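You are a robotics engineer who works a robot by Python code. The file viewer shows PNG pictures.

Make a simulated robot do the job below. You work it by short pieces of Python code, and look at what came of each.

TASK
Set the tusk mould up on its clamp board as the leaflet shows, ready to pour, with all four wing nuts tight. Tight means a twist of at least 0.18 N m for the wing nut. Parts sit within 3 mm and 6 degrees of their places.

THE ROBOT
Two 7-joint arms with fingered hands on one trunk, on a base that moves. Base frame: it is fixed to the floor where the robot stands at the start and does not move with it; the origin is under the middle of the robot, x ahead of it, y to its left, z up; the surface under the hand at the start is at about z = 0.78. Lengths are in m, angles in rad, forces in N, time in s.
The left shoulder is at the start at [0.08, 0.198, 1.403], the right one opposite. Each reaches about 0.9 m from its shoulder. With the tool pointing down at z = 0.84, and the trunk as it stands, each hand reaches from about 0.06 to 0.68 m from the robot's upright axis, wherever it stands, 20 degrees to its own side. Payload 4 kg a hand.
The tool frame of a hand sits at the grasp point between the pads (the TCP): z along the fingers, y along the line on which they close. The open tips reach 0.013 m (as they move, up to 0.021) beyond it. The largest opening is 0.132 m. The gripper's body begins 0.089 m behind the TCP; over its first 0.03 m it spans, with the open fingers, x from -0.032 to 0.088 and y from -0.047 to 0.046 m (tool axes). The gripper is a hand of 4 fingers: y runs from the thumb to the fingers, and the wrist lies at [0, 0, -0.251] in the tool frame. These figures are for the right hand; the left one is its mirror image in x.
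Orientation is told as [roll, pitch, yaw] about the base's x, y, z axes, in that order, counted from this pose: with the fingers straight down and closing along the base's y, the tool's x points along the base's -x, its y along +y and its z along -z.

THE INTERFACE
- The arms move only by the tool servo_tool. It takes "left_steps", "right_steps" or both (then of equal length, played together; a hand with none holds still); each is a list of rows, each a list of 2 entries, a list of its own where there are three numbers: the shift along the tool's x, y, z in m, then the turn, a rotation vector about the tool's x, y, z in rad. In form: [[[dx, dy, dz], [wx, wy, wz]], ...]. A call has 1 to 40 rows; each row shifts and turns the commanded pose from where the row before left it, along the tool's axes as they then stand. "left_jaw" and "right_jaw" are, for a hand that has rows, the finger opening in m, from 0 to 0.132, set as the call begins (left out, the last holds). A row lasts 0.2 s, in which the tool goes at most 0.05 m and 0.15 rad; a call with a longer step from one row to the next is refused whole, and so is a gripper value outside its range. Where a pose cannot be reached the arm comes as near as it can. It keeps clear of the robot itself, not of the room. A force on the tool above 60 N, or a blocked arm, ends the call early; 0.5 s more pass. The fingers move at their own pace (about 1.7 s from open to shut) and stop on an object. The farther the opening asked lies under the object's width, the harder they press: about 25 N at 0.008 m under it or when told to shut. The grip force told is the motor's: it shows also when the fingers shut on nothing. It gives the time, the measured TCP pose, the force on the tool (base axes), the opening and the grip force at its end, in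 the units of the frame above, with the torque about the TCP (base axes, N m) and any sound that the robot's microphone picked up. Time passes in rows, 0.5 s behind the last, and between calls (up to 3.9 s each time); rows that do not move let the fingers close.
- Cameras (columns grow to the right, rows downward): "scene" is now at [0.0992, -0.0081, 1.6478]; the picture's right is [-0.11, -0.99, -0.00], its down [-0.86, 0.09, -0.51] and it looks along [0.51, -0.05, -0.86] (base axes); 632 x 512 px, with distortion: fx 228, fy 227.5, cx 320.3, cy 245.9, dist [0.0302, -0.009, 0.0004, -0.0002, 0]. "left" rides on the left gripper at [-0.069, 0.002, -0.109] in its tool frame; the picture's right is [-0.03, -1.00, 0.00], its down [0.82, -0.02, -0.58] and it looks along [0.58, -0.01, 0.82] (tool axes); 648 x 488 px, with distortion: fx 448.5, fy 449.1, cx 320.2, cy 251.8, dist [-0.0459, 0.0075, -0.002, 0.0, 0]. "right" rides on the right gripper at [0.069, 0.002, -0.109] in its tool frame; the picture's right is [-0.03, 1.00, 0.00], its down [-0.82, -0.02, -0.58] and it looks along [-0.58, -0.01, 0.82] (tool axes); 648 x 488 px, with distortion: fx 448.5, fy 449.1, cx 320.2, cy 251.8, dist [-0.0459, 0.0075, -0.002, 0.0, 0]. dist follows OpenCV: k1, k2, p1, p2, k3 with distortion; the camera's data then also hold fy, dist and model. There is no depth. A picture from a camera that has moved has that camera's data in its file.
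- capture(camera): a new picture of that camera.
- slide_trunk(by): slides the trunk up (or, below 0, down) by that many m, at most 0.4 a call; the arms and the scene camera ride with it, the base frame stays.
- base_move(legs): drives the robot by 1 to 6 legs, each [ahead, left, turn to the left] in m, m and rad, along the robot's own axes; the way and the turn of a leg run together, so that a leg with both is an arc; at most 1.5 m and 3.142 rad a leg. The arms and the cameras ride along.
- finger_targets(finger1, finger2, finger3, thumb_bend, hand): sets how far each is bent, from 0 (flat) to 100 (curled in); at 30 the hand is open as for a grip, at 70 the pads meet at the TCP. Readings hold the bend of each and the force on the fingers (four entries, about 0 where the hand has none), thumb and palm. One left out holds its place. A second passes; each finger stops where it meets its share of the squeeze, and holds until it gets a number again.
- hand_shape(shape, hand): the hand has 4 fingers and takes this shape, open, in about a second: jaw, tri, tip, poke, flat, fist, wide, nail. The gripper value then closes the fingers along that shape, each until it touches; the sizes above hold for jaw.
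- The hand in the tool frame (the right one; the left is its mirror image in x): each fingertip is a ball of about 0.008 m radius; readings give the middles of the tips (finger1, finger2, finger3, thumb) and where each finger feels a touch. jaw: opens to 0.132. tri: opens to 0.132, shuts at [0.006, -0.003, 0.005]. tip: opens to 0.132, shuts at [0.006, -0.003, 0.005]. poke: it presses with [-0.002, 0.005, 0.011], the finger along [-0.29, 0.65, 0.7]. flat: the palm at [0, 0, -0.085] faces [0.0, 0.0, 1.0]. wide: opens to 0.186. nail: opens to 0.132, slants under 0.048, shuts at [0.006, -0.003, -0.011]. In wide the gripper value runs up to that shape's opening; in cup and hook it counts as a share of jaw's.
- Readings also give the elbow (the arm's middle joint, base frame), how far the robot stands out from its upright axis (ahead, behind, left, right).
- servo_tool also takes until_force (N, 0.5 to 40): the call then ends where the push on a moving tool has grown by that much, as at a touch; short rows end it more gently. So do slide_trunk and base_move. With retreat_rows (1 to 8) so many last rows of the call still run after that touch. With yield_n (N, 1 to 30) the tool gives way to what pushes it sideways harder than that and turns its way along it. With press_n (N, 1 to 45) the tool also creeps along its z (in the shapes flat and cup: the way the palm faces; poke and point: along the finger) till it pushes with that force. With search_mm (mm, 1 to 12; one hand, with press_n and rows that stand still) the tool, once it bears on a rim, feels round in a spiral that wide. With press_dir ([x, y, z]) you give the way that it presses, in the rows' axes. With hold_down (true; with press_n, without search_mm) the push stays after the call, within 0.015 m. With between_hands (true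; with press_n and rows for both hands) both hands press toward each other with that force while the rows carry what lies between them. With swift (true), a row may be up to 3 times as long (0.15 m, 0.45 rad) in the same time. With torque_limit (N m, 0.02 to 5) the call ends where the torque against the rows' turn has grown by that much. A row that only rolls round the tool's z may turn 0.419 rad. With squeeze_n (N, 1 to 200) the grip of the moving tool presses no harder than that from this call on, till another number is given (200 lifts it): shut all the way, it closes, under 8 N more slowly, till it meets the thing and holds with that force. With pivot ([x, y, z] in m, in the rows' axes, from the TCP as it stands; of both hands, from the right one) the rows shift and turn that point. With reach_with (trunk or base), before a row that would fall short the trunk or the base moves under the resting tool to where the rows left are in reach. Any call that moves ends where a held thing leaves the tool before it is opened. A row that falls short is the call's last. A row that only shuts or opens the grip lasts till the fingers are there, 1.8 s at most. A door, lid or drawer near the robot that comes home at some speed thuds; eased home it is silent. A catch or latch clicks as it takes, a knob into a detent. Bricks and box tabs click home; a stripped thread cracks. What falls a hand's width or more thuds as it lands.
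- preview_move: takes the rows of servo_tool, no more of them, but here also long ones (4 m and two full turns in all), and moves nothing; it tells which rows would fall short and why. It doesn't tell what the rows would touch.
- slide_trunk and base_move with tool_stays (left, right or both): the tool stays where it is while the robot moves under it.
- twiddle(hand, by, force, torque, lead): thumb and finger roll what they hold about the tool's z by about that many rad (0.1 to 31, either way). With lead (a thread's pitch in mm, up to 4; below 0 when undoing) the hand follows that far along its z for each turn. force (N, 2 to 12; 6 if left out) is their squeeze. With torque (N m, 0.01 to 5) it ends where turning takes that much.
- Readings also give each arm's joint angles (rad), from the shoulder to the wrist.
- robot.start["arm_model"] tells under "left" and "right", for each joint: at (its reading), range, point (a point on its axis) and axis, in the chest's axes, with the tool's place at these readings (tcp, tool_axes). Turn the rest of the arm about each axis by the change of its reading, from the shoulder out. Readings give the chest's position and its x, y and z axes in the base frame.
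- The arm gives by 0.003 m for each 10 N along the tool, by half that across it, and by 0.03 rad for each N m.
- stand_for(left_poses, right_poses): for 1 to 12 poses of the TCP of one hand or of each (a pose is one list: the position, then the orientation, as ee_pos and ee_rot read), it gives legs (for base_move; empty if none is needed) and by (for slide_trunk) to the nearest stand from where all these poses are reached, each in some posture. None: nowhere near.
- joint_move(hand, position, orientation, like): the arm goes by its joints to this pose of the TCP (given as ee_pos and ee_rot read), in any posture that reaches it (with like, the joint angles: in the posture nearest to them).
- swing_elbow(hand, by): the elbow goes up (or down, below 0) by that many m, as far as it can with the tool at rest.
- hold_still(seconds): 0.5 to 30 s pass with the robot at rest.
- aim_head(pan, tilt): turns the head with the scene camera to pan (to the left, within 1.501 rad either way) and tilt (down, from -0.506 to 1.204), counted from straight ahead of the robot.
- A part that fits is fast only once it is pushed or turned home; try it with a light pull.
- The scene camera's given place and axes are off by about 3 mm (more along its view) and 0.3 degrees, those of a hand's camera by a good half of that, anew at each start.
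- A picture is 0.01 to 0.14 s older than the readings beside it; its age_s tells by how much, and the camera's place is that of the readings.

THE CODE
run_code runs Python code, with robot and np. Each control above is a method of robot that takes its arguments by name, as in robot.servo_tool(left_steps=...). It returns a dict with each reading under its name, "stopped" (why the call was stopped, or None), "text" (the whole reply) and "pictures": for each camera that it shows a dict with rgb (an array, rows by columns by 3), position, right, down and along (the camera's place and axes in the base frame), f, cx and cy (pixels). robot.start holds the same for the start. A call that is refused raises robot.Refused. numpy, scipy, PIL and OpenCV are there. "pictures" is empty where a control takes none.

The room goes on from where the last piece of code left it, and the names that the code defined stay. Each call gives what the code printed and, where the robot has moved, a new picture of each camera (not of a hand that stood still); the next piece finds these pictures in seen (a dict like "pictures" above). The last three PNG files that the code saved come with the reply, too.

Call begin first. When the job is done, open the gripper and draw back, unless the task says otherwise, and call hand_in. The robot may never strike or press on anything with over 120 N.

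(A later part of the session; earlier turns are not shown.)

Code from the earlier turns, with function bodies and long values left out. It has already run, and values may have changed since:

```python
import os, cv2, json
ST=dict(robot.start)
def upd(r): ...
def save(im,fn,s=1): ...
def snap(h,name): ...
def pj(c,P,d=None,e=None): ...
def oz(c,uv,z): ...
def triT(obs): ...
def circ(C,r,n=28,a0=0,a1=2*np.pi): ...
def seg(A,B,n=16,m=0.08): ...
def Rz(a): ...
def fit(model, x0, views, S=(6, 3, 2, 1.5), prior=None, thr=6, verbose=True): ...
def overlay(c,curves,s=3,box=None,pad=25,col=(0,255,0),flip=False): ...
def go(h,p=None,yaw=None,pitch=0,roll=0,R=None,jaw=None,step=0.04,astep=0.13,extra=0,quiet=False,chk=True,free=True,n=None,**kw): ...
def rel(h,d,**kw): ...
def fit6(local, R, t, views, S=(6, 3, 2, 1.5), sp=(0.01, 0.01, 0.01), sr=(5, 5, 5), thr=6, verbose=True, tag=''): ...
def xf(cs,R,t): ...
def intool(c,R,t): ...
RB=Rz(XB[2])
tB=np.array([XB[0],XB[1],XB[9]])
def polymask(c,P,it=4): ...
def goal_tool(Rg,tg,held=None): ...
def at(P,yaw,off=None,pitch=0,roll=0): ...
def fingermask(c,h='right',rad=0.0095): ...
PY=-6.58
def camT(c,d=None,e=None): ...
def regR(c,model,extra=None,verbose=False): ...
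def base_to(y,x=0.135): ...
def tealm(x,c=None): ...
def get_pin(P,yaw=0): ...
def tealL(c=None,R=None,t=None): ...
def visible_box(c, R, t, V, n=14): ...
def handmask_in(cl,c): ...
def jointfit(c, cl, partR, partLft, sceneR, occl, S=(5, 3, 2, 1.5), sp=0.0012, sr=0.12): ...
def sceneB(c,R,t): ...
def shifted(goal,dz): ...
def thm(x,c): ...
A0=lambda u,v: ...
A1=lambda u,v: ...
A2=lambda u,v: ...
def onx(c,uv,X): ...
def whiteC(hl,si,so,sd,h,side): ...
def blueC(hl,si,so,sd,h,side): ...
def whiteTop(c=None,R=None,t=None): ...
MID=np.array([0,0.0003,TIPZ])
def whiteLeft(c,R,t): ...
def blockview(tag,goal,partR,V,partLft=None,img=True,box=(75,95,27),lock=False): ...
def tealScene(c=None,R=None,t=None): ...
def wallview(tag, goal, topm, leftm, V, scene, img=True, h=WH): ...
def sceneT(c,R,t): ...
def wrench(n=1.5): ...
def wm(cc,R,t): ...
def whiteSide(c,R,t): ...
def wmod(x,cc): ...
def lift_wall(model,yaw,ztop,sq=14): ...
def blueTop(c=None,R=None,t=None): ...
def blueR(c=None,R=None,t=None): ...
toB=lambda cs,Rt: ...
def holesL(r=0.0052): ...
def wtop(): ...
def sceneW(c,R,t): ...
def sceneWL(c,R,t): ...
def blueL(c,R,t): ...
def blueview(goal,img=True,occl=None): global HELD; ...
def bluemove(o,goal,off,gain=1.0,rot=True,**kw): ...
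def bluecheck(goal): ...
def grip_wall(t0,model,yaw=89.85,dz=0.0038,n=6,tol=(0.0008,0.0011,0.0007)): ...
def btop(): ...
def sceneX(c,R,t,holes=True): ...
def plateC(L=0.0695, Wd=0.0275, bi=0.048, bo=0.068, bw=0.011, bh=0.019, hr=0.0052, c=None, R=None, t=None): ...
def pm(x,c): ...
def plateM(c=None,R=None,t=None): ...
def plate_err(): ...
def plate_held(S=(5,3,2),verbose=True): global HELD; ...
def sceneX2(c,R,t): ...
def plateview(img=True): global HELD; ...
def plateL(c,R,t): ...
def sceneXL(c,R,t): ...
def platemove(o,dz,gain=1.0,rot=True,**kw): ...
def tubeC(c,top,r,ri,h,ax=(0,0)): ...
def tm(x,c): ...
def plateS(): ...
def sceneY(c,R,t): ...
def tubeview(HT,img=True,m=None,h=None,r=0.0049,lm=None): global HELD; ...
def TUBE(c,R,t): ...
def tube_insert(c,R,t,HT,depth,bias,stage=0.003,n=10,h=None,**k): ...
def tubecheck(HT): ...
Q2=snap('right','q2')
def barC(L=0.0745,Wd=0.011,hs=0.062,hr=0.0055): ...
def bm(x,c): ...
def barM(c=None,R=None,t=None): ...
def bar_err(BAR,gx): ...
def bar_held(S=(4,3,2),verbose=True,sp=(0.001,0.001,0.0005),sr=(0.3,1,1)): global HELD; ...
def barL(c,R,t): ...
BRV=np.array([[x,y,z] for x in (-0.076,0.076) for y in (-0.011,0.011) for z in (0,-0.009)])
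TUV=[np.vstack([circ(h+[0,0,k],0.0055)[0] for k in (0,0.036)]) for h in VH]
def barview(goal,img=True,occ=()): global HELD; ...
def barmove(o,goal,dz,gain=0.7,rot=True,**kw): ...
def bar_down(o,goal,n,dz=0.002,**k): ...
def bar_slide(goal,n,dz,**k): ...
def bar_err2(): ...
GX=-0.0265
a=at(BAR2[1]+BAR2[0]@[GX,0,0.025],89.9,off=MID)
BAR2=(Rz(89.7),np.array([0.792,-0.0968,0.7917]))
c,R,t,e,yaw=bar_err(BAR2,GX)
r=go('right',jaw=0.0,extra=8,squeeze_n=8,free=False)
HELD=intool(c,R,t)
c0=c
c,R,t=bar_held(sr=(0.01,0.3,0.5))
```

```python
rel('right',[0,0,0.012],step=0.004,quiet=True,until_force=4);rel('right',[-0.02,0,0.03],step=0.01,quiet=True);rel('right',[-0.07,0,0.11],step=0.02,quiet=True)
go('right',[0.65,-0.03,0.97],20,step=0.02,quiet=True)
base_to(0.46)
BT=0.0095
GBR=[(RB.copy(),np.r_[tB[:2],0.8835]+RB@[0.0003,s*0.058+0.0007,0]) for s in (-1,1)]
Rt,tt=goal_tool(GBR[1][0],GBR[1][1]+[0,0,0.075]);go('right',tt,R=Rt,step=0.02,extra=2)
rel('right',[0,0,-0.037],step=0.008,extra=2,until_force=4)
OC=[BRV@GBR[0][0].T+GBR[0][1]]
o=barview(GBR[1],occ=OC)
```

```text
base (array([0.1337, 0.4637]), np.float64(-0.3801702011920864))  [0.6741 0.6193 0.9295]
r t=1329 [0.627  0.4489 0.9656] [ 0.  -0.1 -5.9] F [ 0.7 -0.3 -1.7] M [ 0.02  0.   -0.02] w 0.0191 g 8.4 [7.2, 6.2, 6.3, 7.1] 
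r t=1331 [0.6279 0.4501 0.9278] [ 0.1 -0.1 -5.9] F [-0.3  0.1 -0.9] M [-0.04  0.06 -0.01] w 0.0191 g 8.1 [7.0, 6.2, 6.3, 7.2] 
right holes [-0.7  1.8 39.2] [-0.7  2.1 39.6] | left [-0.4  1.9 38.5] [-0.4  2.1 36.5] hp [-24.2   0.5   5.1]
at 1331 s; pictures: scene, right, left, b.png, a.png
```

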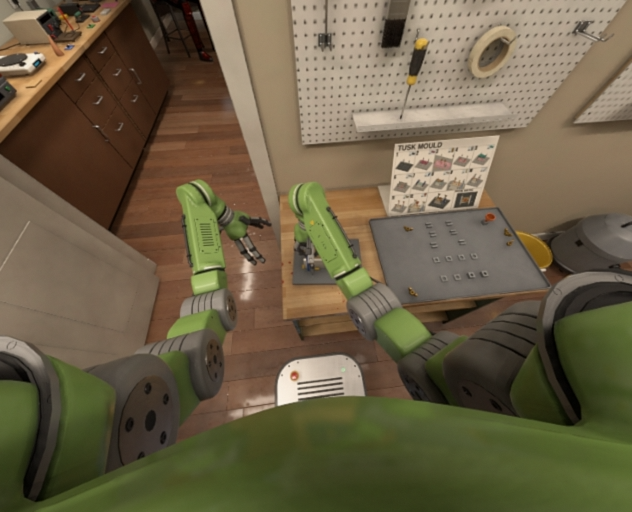

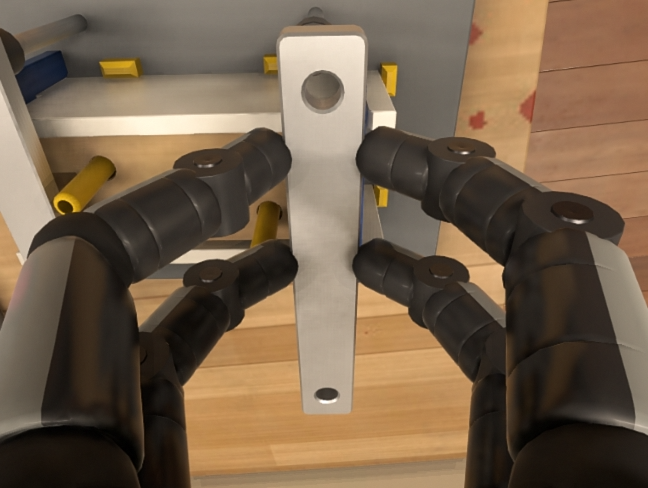

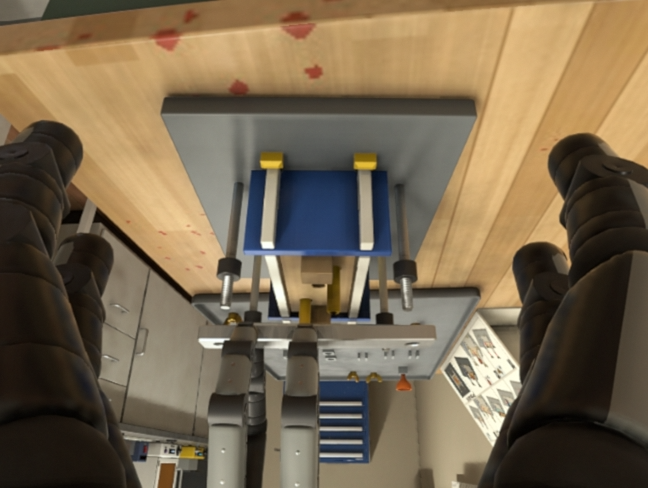

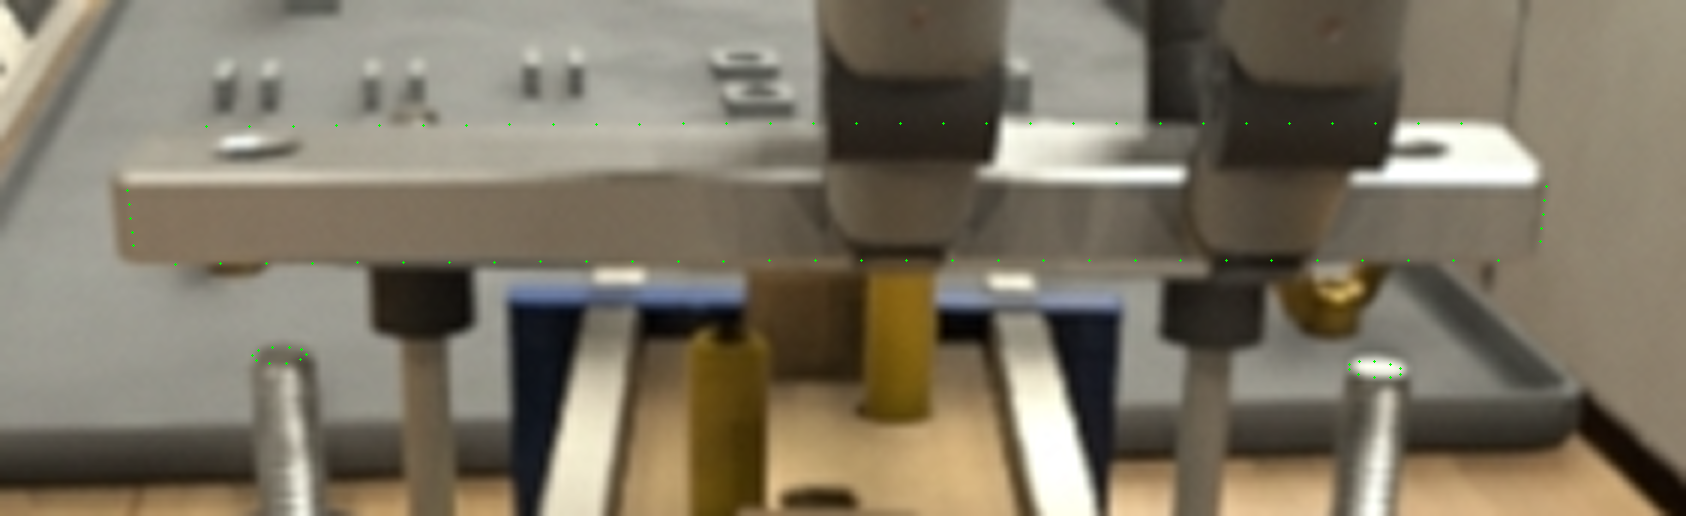

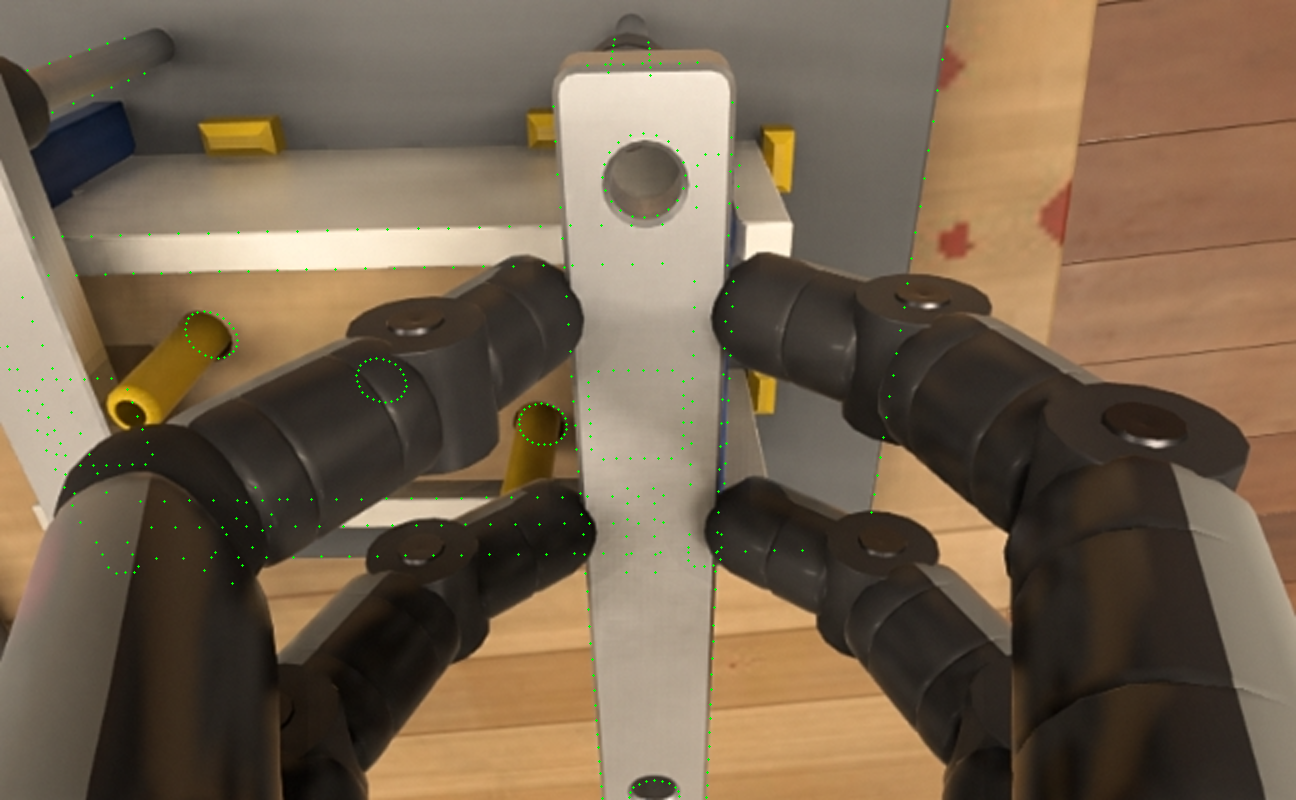

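```python
c,(R,t),(Rl,tl)=o
HELD=intool(c,Rl,tl+RB@[0.001,0,0])
o=barview(GBR[1],occ=OC,img=False)
barmove(o,GBR[1],0.027,step=0.003,until_force=3);o=barview(GBR[1],False,occ=OC)
for i in range(3):
    barmove(o,GBR[1],0.0255,gain=0.6,rot=False,step=0.003,until_force=3,free=False);o=barview(GBR[1],occ=OC)
    e=RB.T@((o[1][1]+o[2][1])/2-GBR[1][1])
    if abs(e[:2]).max()<0.0005: break
```

```text
right holes [ 0.2  1.6 38.5] [ 0.2  2.6 36.5] | left [ 1.2  1.7 38.4] [ 1.1  2.7 36.6] hp [-25.2   0.5   7. ]
right holes [ 1.6  1.4 26.9] [ 1.6  0.9 25.7] | left [ 2.2  1.5 26.9] [ 2.2  1.  25.8] hp [-25.2   0.5   7. ]
right holes [-0.3  1.  25.8] [-0.3  0.5 24.3] | left [-0.  1. 26.] [-0.   0.6 25.1] hp [-25.2   0.5   7. ]
right holes [-0.4 -0.8 25.6] [-0.4 -1.1 25.2] | left [ 0.3 -0.7 25.8] [ 0.3 -1.  25.3] hp [-25.2   0.    7. ]
right holes [-0.3 -0.6 25.5] [-0.3  0.1 25.1] | left [ 0.1 -0.5 25.9] [ 0.1  0.2 25.6] hp [-25.2   0.5   7. ]
at 1335 s; pictures: scene, right, b.png, a.png
```

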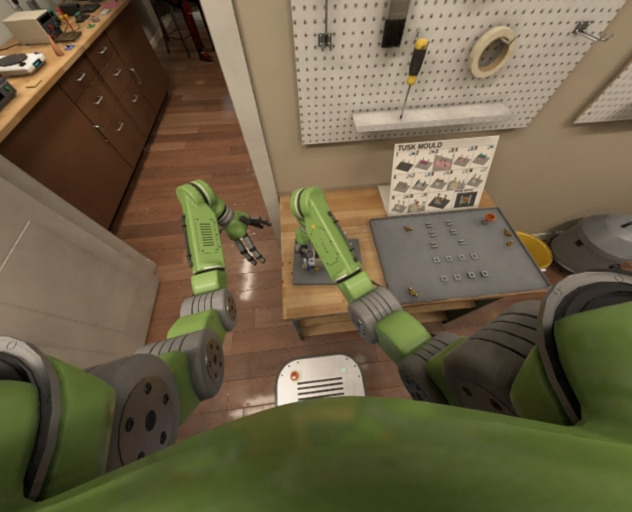

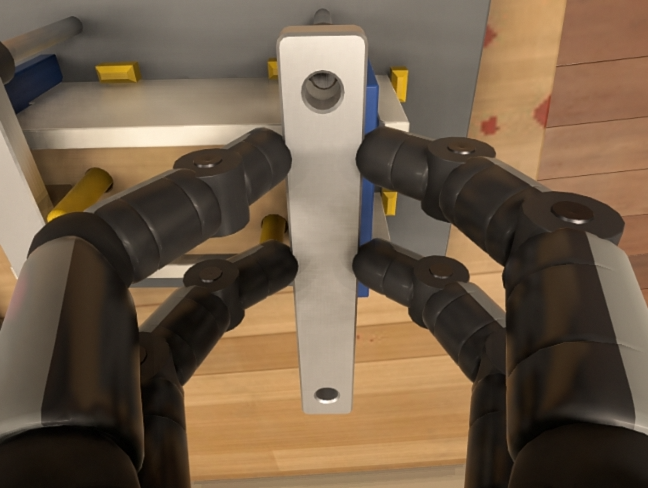

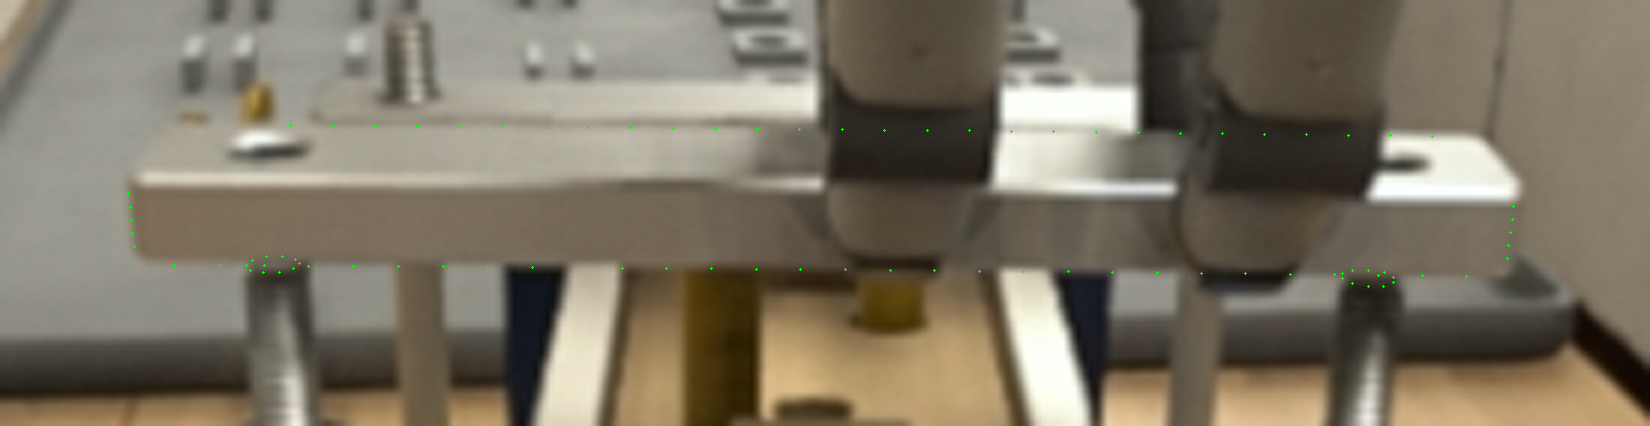

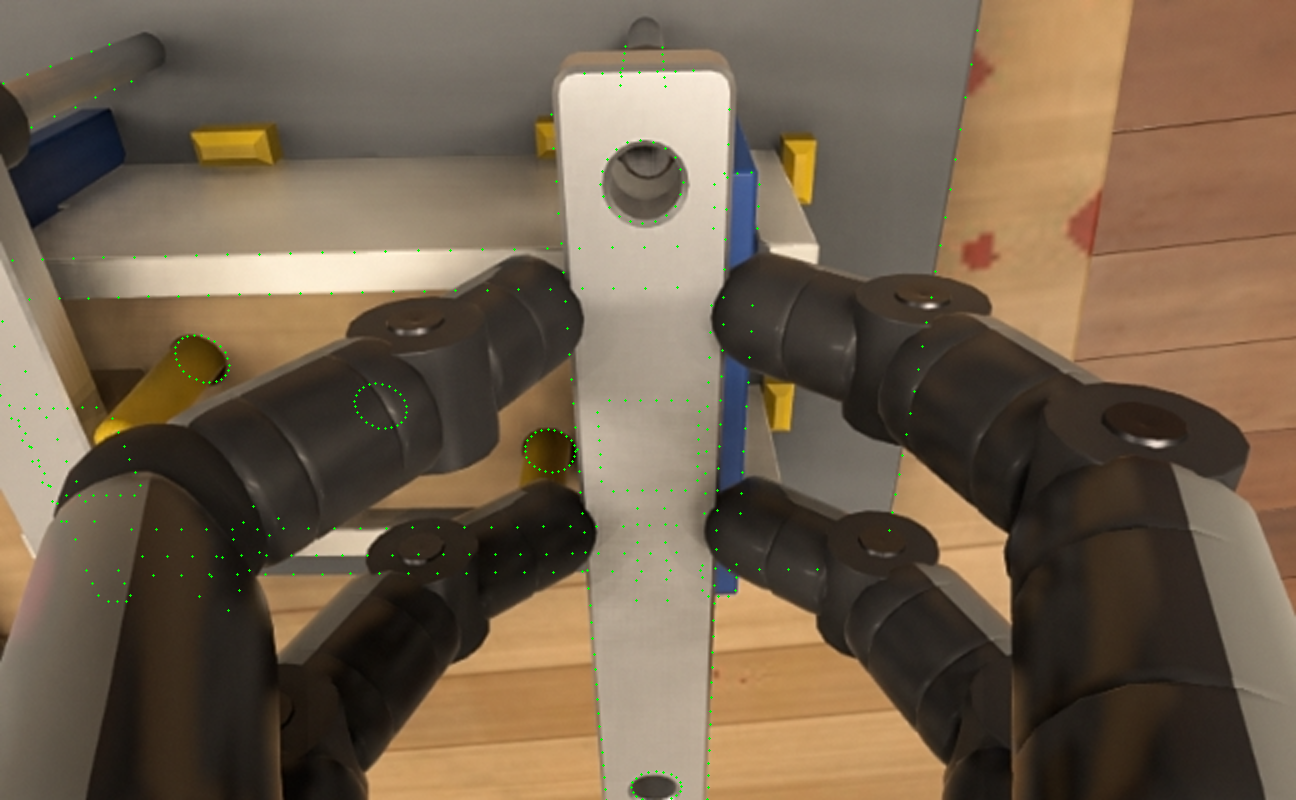

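```python
o,ok=bar_down(o,GBR[1],4,occ=OC)
if ok: o=bar_slide(GBR[1],8,0.003,occ=OC)
```

```text
right holes [-0.6 -1.4 24.9] [-0.6 -0.6 24.1] | left [ 0.1 -1.4 24.6] [ 0.1 -0.5 24.5] hp [-25.2   0.5   7. ]
   F [-0.02  0.   -0.61] M [ 0.009  0.035 -0.01 ] 
right holes [-1.2  1.2 21.9] [-1.2  1.5 21.3] | left [-0.9  1.2 22.8] [-0.9  1.6 22.4] hp [-25.2   0.5   7. ]
   F [-0.09 -0.08 -0.58] M [ 0.05   0.039 -0.02 ] 
right holes [-0.5 -0.4 21.8] [-0.5 -0.5 21.1] | left [ 0.5 -0.3 21.6] [ 0.5 -0.4 20.6] hp [-25.2   0.3   7. ]
   F [ 0.04 -0.06 -0.92] M [-0.013  0.006 -0.03 ] 
right holes [-0.3  0.5 19.1] [-0.3  0.5 18.4] | left [ 0.3  0.5 19.3] [ 0.3  0.5 18.6] hp [-25.2   0.8   7. ]
   F [ 0.22 -0.16 -0.81] M [-0.013  0.006  0.02 ] 
right holes [ 0.2  0.5 15.6] [ 0.2  1.2 15. ] | left [ 1.2  0.6 15.9] [ 1.2  1.3 15.3] hp [-25.   1.   7.]
   F [-0.01 -0.11 -0.44] M [-0.032 -0.001 -0.02 ] 
right holes [ 0.1  0.8 15.6] [ 0.1  1.2 15. ] | left [ 0.9  0.9 16. ] [ 0.9  1.3 15.2] hp [-24.8   1.1   7. ]
   F [ 0.17  0.27 -0.03] M [ 0.014 -0.038 -0.02 ] stopped in row 1 (right hand): the held thing left the tool; the commanded pose is now the measured one
at 1347 s; pictures: scene, right, b.png, a.png
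```

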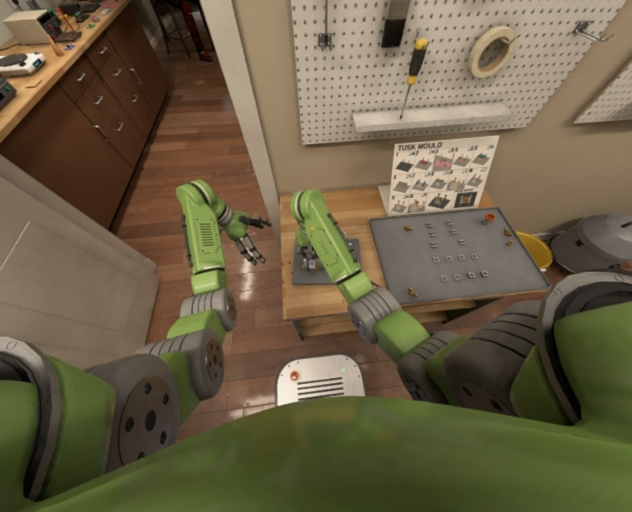

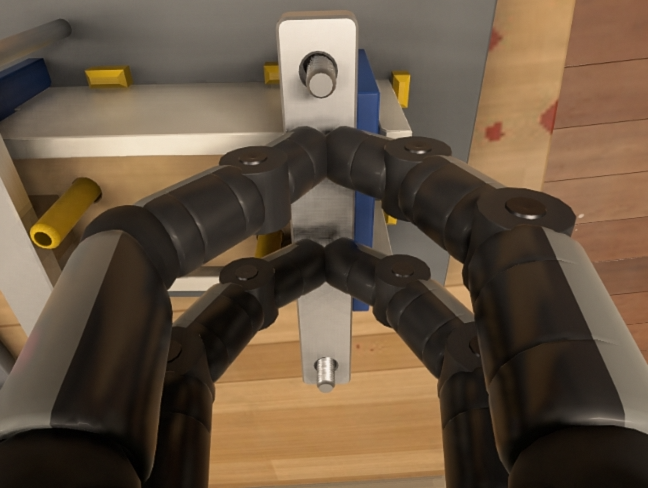

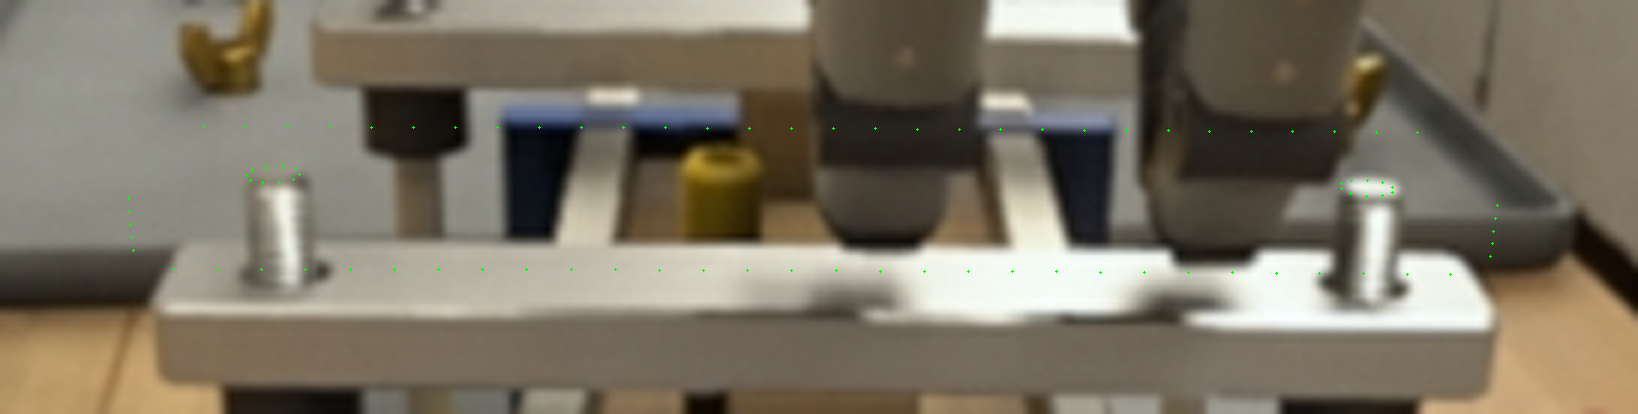

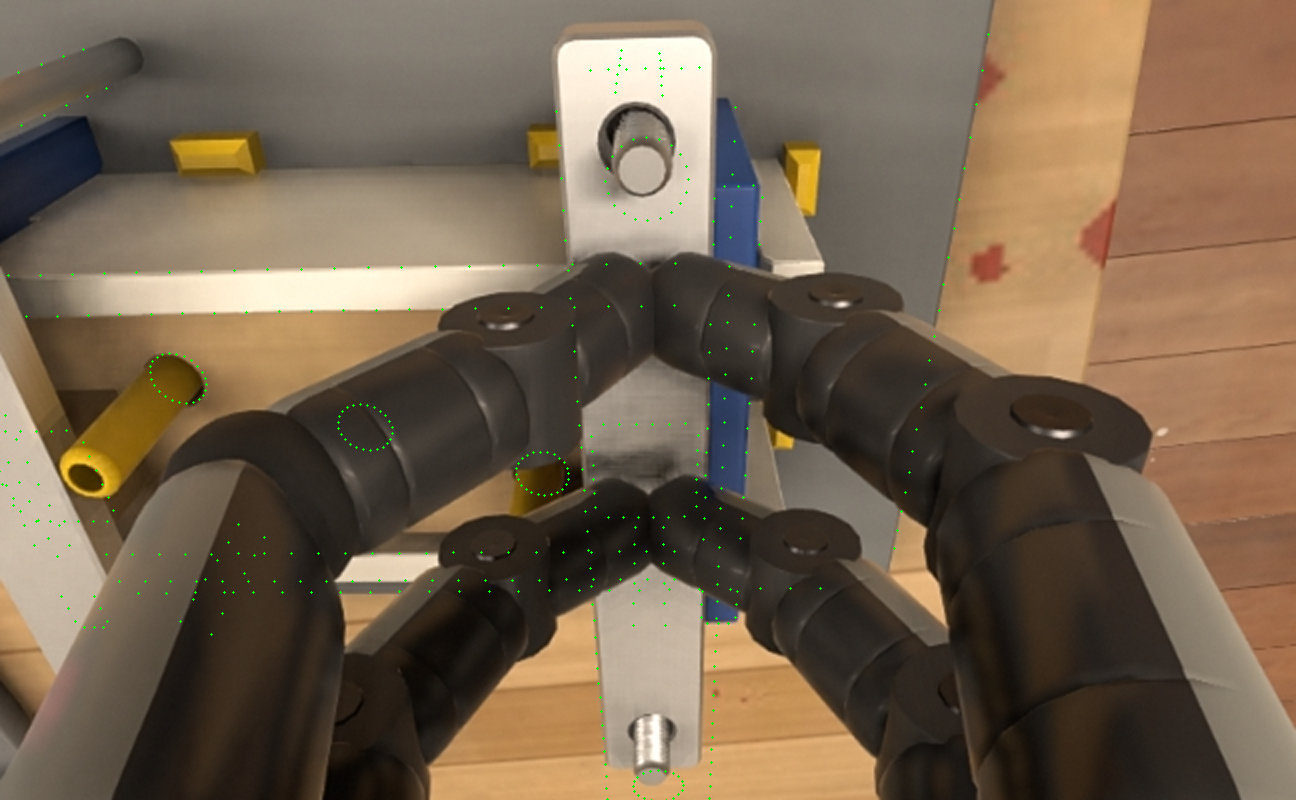

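```python
rel('right',[0,0,0.04],step=0.01,quiet=True)
go('right',[0.635,0.389,0.975],PY,jaw=0.13,extra=6)
c=snap('right','k');OC=[BRV@g[0].T+g[1] for g in GBR]
ex=polymask(c,OC[0],3)|polymask(c,OC[1],3)|polymask(c,TUV[0],2)|polymask(c,TUV[1],2);c=regR(c,sceneY,extra=ex,verbose=True);c['mask']=fingermask(c)
BARS=[fit6(barM,*g,[c],S=(5,3,2),sp=(0.001,0.001,0.001),sr=(0.3,0.5,0.5),thr=4) for g in GBR]
save(overlay(c,xf(barM(),*BARS[0])+xf(barM(),*BARS[1]),3,box=[90,0,560,330]),'a.png');ASM1=c
cl=snap('left','L');save(cl['rgb'][120:380,180:460][::-1,::-1],'b.png',4)
```

```text
r t=1350 [0.6345 0.3897 0.975 ] [-0.1  0.  -6.7] F [ 0.2 -0.4  0.1] M [0.   0.   0.05] w 0.1289 g 0.1 [0.0, 0.0, 0.0, 0.1] 
reg t [0.646  0.3868 0.7953] rpy [ 0.28 -0.01 -6.17] n 163 inl 151 med 0.18
 t [0.6403 0.3296 0.8834] rpy [ 5.5  -0.65 -6.38] n 104 inl 88 med 0.13
 t [0.6528 0.4464 0.8828] rpy [-7.05 -0.67 -6.29] n 95 inl 84 med 0.18
at 1350 s; pictures: scene, right, a.png, b.png
```

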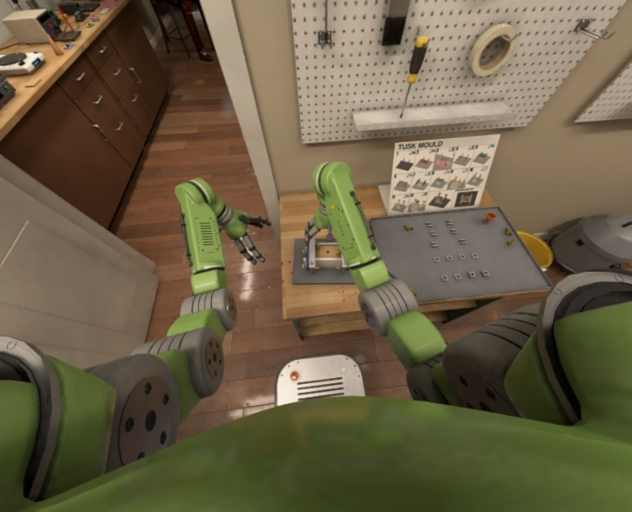

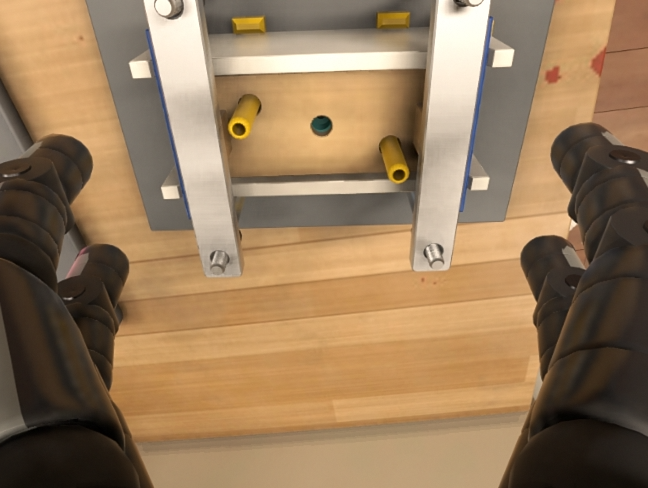

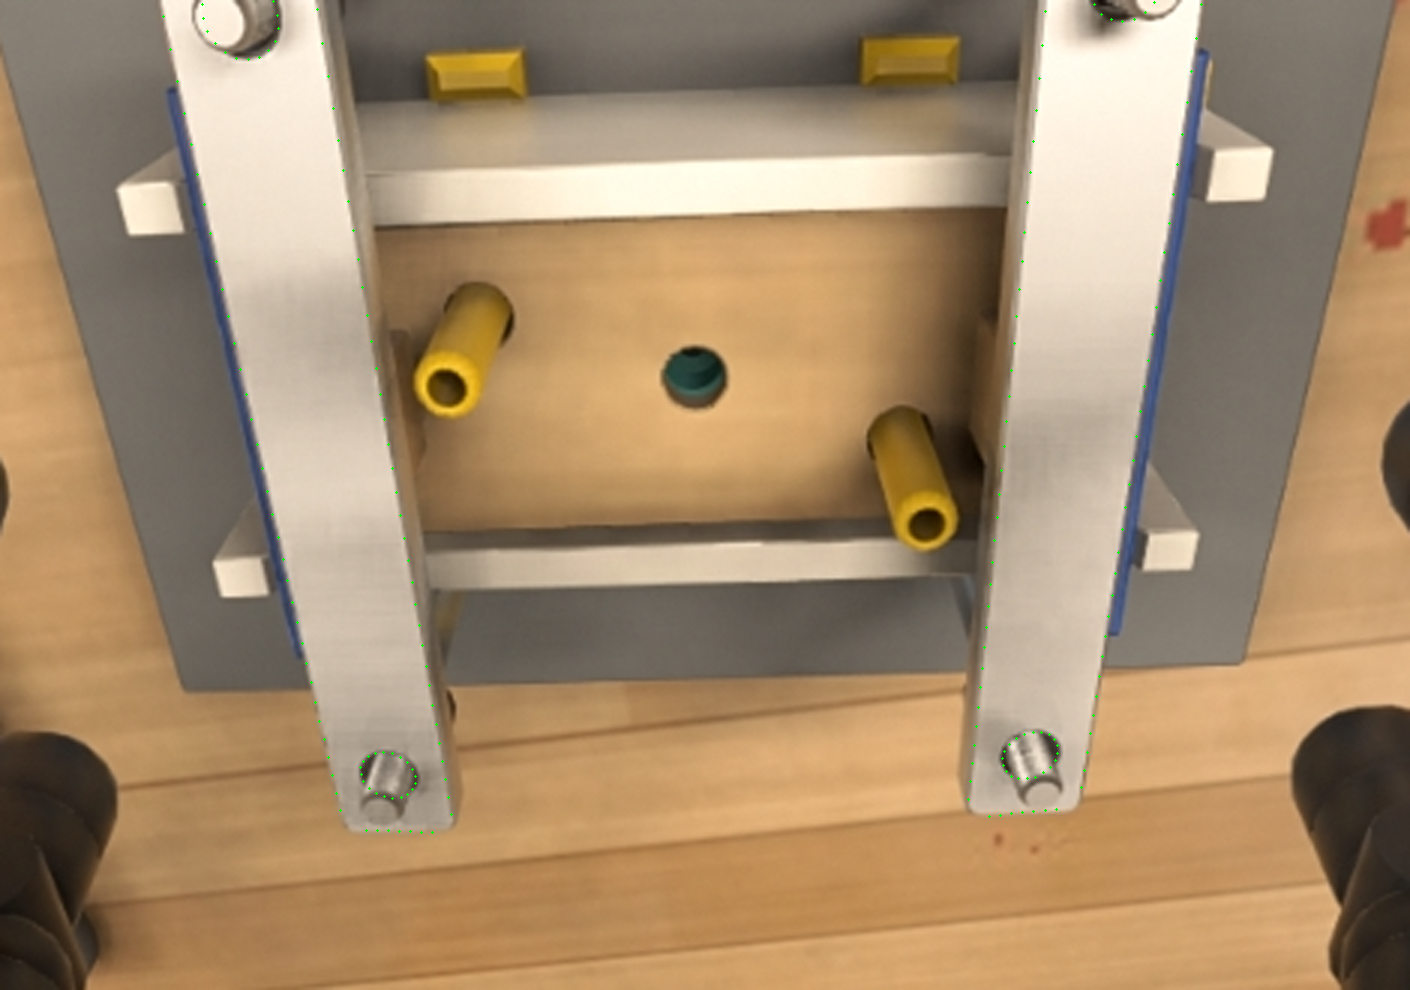

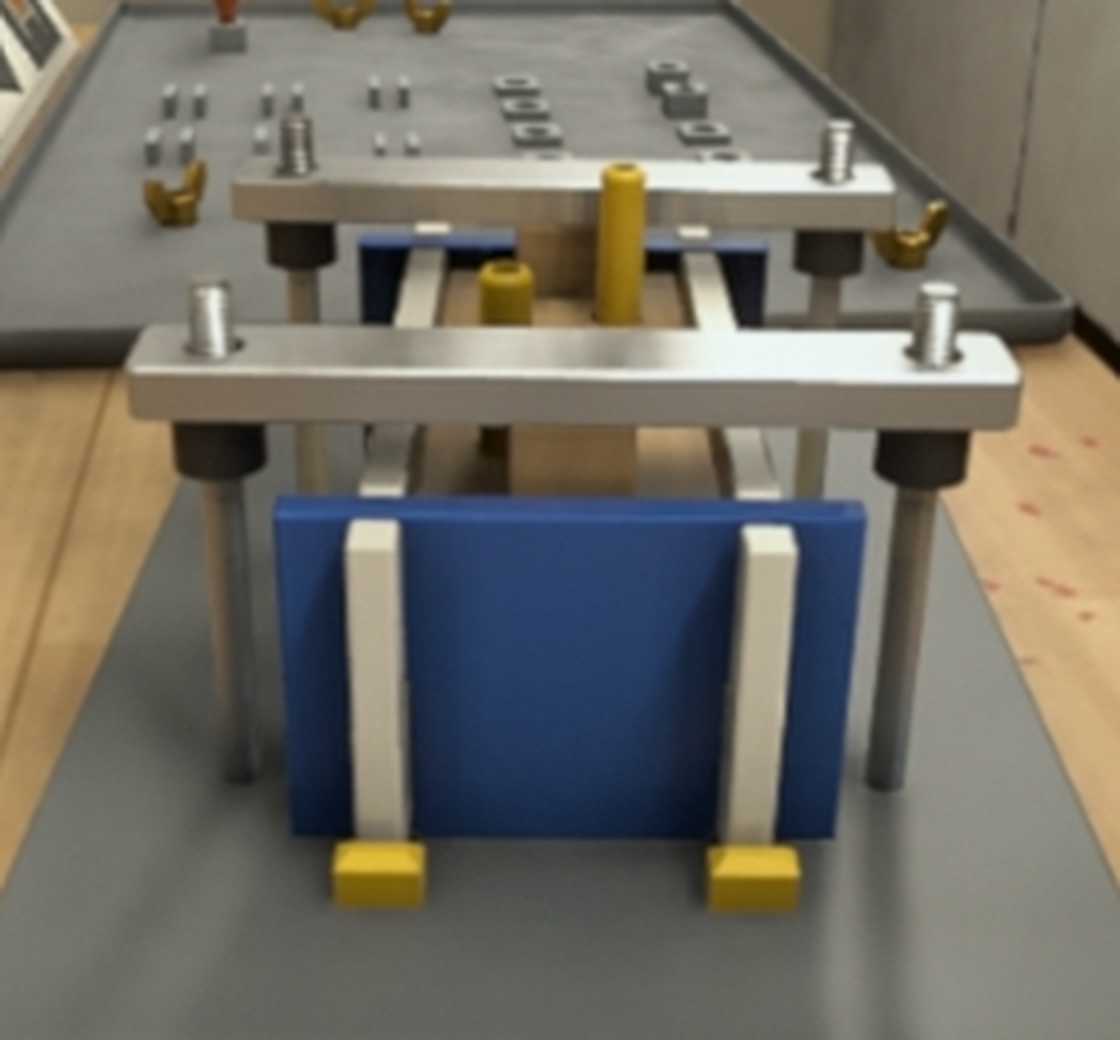

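```python
go('right',[0.60,0.25,0.97],0,jaw=0.07,quiet=True)
base_to(0.40,x=0.10)
n0=oz(Q2,(853/2,612/2),0.793);print(n0,oz(Q2,[(806/2,660/2),(915/2,615/2)],0.803))
NV=[]
go('right',[0.50,0.085,0.90],0,quiet=True)
for yaw,off in ((-20,0.0),(70,0.0),(120,0.0)):
    a=at(n0+[0,0,0.03],yaw,off=np.array([off,0,0.007]));go('right',a['p'],R=a['R'],extra=3,quiet=True);c=snap('right','n%d'%len(NV));c['mask']=fingermask(c);NV.append(c)
ims=[]
for c in NV:
    u,v=pj(c,n0)[0].astype(int);print(u,v);ims.append(cv2.resize(c['rgb'][v-55:v+65,u-75:u+75],None,fx=6,fy=6,interpolation=cv2.INTER_CUBIC))
save(ims[0],'a.png');save(ims[1],'b.png');save(ims[2],'c.png')
```

```text
base (array([0.0975, 0.4019]), np.float64(0.19278759393873576))  [0.675  0.6176 0.9304]
[0.4784 0.0936 0.793 ] [[0.4919 0.1011 0.803 ]
 [0.4654 0.0861 0.803 ]]
326 168
326 172
320 173
at 1363 s; pictures: scene, right, a.png, b.png, c.png
```

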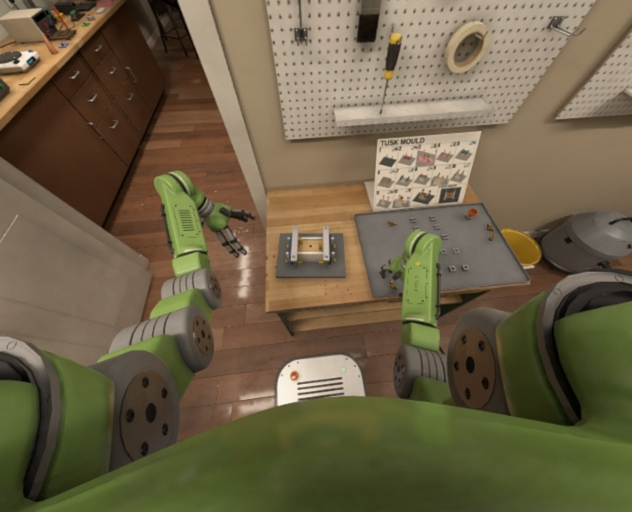

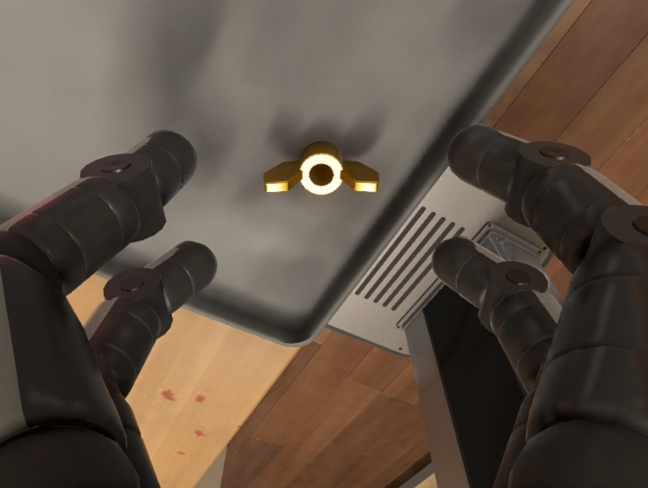

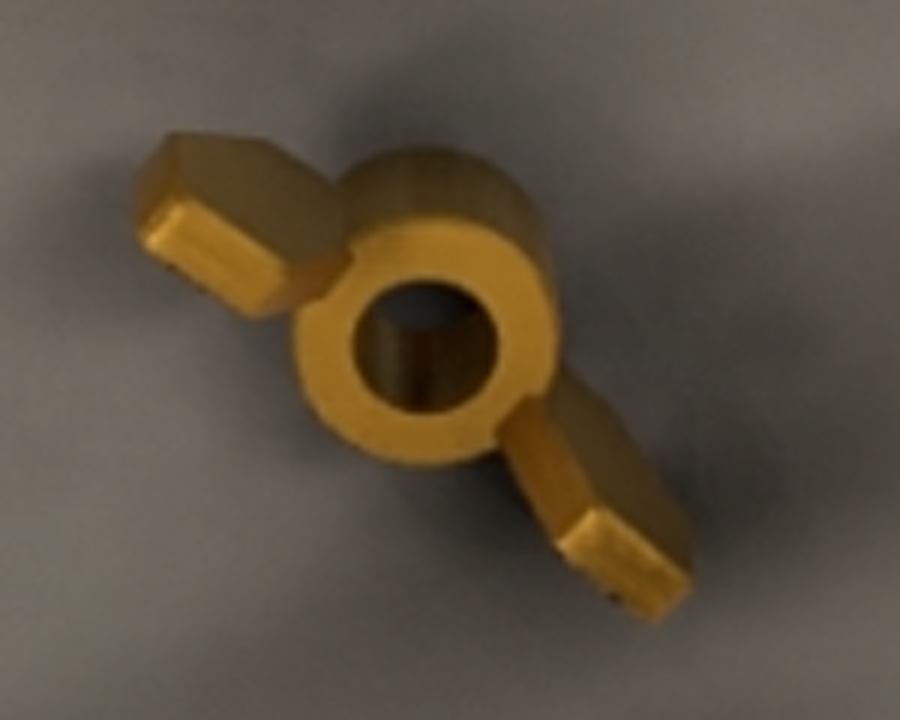

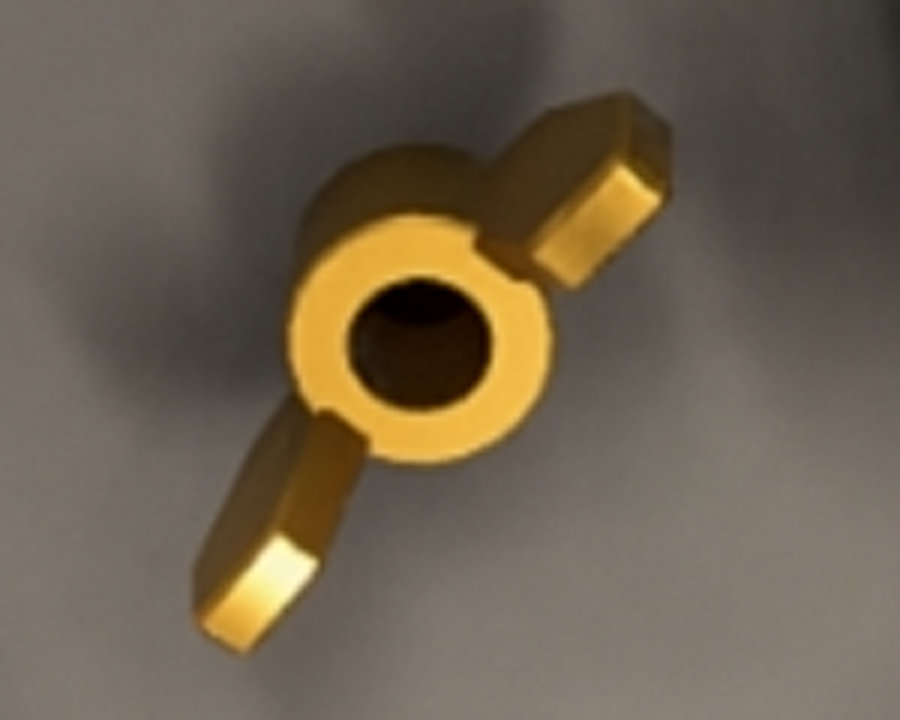

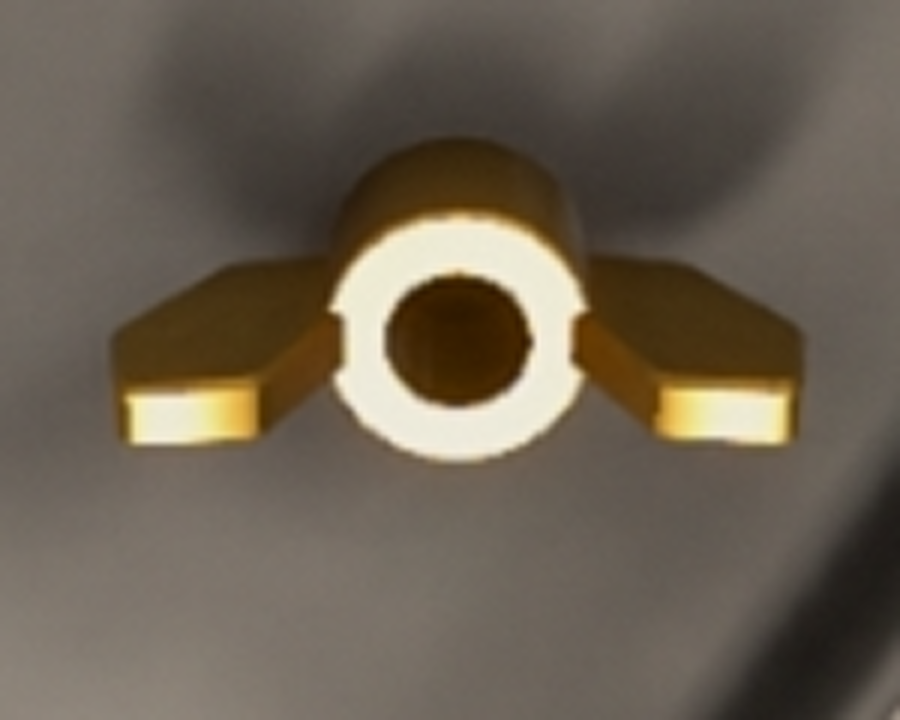

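```python
def px(k,x,y):
    u,v=pj(NV[k],n0)[0].astype(int);return (u-75+(x+0.5)/6-0.5,v-55+(y+0.5)/6-0.5)
pts={'hub':[(426,345),(421,345),(459,340)],
 'A top outer near':[(690,578),(196,612),(128,392)],'A top inner near':[(595,509),(280,532),(256,380)],'A top outer far':[(655,624),(240,657),(128,446)],
 'B top outer':[(187,196),(664,200),(790,445)],'B top outer o':[(141,243),(624,165),(793,380)]}
for k,v in pts.items():
    P,e=triT([(NV[i],px(i,*v[i])) for i in range(3)]);print(k,(P-n0*[1,1,0])*1000,e)
for k,v in {'A out low':[(1,194,570),(2,112,340)],'A mid low':[(1,245,470),(2,232,265)],'B out low':[(1,625,92),(2,802,335)],'B mid low':[(1,555,108),(2,690,263)]}.items():
    P,e=triT([(NV[i],px(i,x,y)) for i,x,y in v]);print(k,(P-n0*[1,1,0])*1000,e)
```

```text
hub [  0.4413  -1.1373 794.8902] [[2.7, 3.1], [3.3, -1.9], [0.4, -1.1]]
A top outer near [ 17.5761   8.1801 800.6596] [[0.7, 3.6], [5.9, -1.1], [-2.0, -2.5]]
A top inner near [ 11.1784   4.6187 800.3623] [[1.1, 3.2], [4.5, -2.1], [-1.7, -1.1]]
A top outer far [ 15.6034   7.2224 807.9136] [[3.9, 3.0], [1.5, -1.8], [2.5, -1.2]]
B top outer [-16.3747  -8.2821 804.4155] [[2.4, 3.3], [4.2, -1.8], [-0.3, -1.3]]
B top outer o [-14.7926 -11.4025 804.3421] [[3.2, 3.1], [2.9, -3.1], [0.3, -0.1]]
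A out low [ 18.7579   5.7688 800.4706] [[0.5, 1.2], [0.5, -1.3]]
A mid low [ 14.1832   1.3014 796.7517] [[-0.7, -1.6], [-0.6, 1.7]]
B out low [-14.7591 -13.022  801.1574] [[0.3, 0.8], [0.3, -0.8]]
B mid low [-10.0847  -9.9996 790.9956] [[0.1, 0.2], [0.1, -0.2]]
at 1363 s; pictures: none, as the robot has not moved
```

```python
def nutC(D,c,R,t,full=True):
    # origin: centre of the nut's underside, x along the wings
    hr,br,hh,H,ri,ro,rm,zm,rl,zl,wt=D;o=R.T@(camT(c)[0]-t);a=np.arctan2(o[1],o[0]);sd=np.sign(o[1]);w=wt/2
    cs=[circ([0,0,hh],br,20),circ([0,0,hh],hr,10,0.45,np.pi-0.35),circ([0,0,hh],hr,10,np.pi+0.45,2*np.pi-0.35)]
    if full: cs+=[circ([0,0,0],hr,8,a-0.6,a+0.7)]
    for s in (1,-1):
        cs+=[seg([s*ri,y,H],[s*ro,y,H],5,0.15) for y in (w,-w)]+[seg([s*r_,-w,H],[s*r_,w,H],2,0.3) for r_ in (ri,ro)]
        cs+=[seg([s*(hr-0.0005),-sd*w,hh],[s*ri,-sd*w,H],5,0.2)]
        if full: cs+=[seg([s*rm,sd*w,zm],[s*rl,sd*w,zl],5,0.15),seg([s*rl,sd*w,zl],[s*(hr+0.001),sd*w,zl-0.002],2,0.2)]
    return cs
D0=[0.0075,0.0042,0.011,0.021,0.0112,0.0186,0.0197,0.0145,0.014,0.005,0.0034]
def nm(x,c):
    k=int(c['name'][1]);R=Rz(x[17]);t=np.r_[x[11+2*k:13+2*k],0.7835];return xf(nutC(x[:11],c,R,t),R,t)
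x0=D0+[v for k in range(3) for v in oz(NV[k],px(k,*pts['hub'][k]),0.7945)[:2]]+[29.5]
x=fit(nm,x0,NV,S=(3,2,1.5),prior=[0.001]*2+[0.002]*2+[0.001]*3+[0.002,0.001,0.002,0.0005]+[0.001]*6+[2],thr=3);NX=x
ims=[overlay(c,nm(x,c),5,pad=10) for c in NV];H=max(i.shape[0] for i in ims)
save(np.hstack([np.pad(i,((0,H-i.shape[0]),(0,0),(0,0))) for i in ims]),'a.png')
```

```text
fit [ 0.0077  0.0042  0.0118  0.0211  0.011   0.0182  0.0198  0.0141  0.0139  0.0051  0.0034  0.4773  0.0921  0.4801  0.0925  0.4789  0.0928 28.7958] n 297 of 300 med 0.21
at 1363 s; pictures: a.png
```

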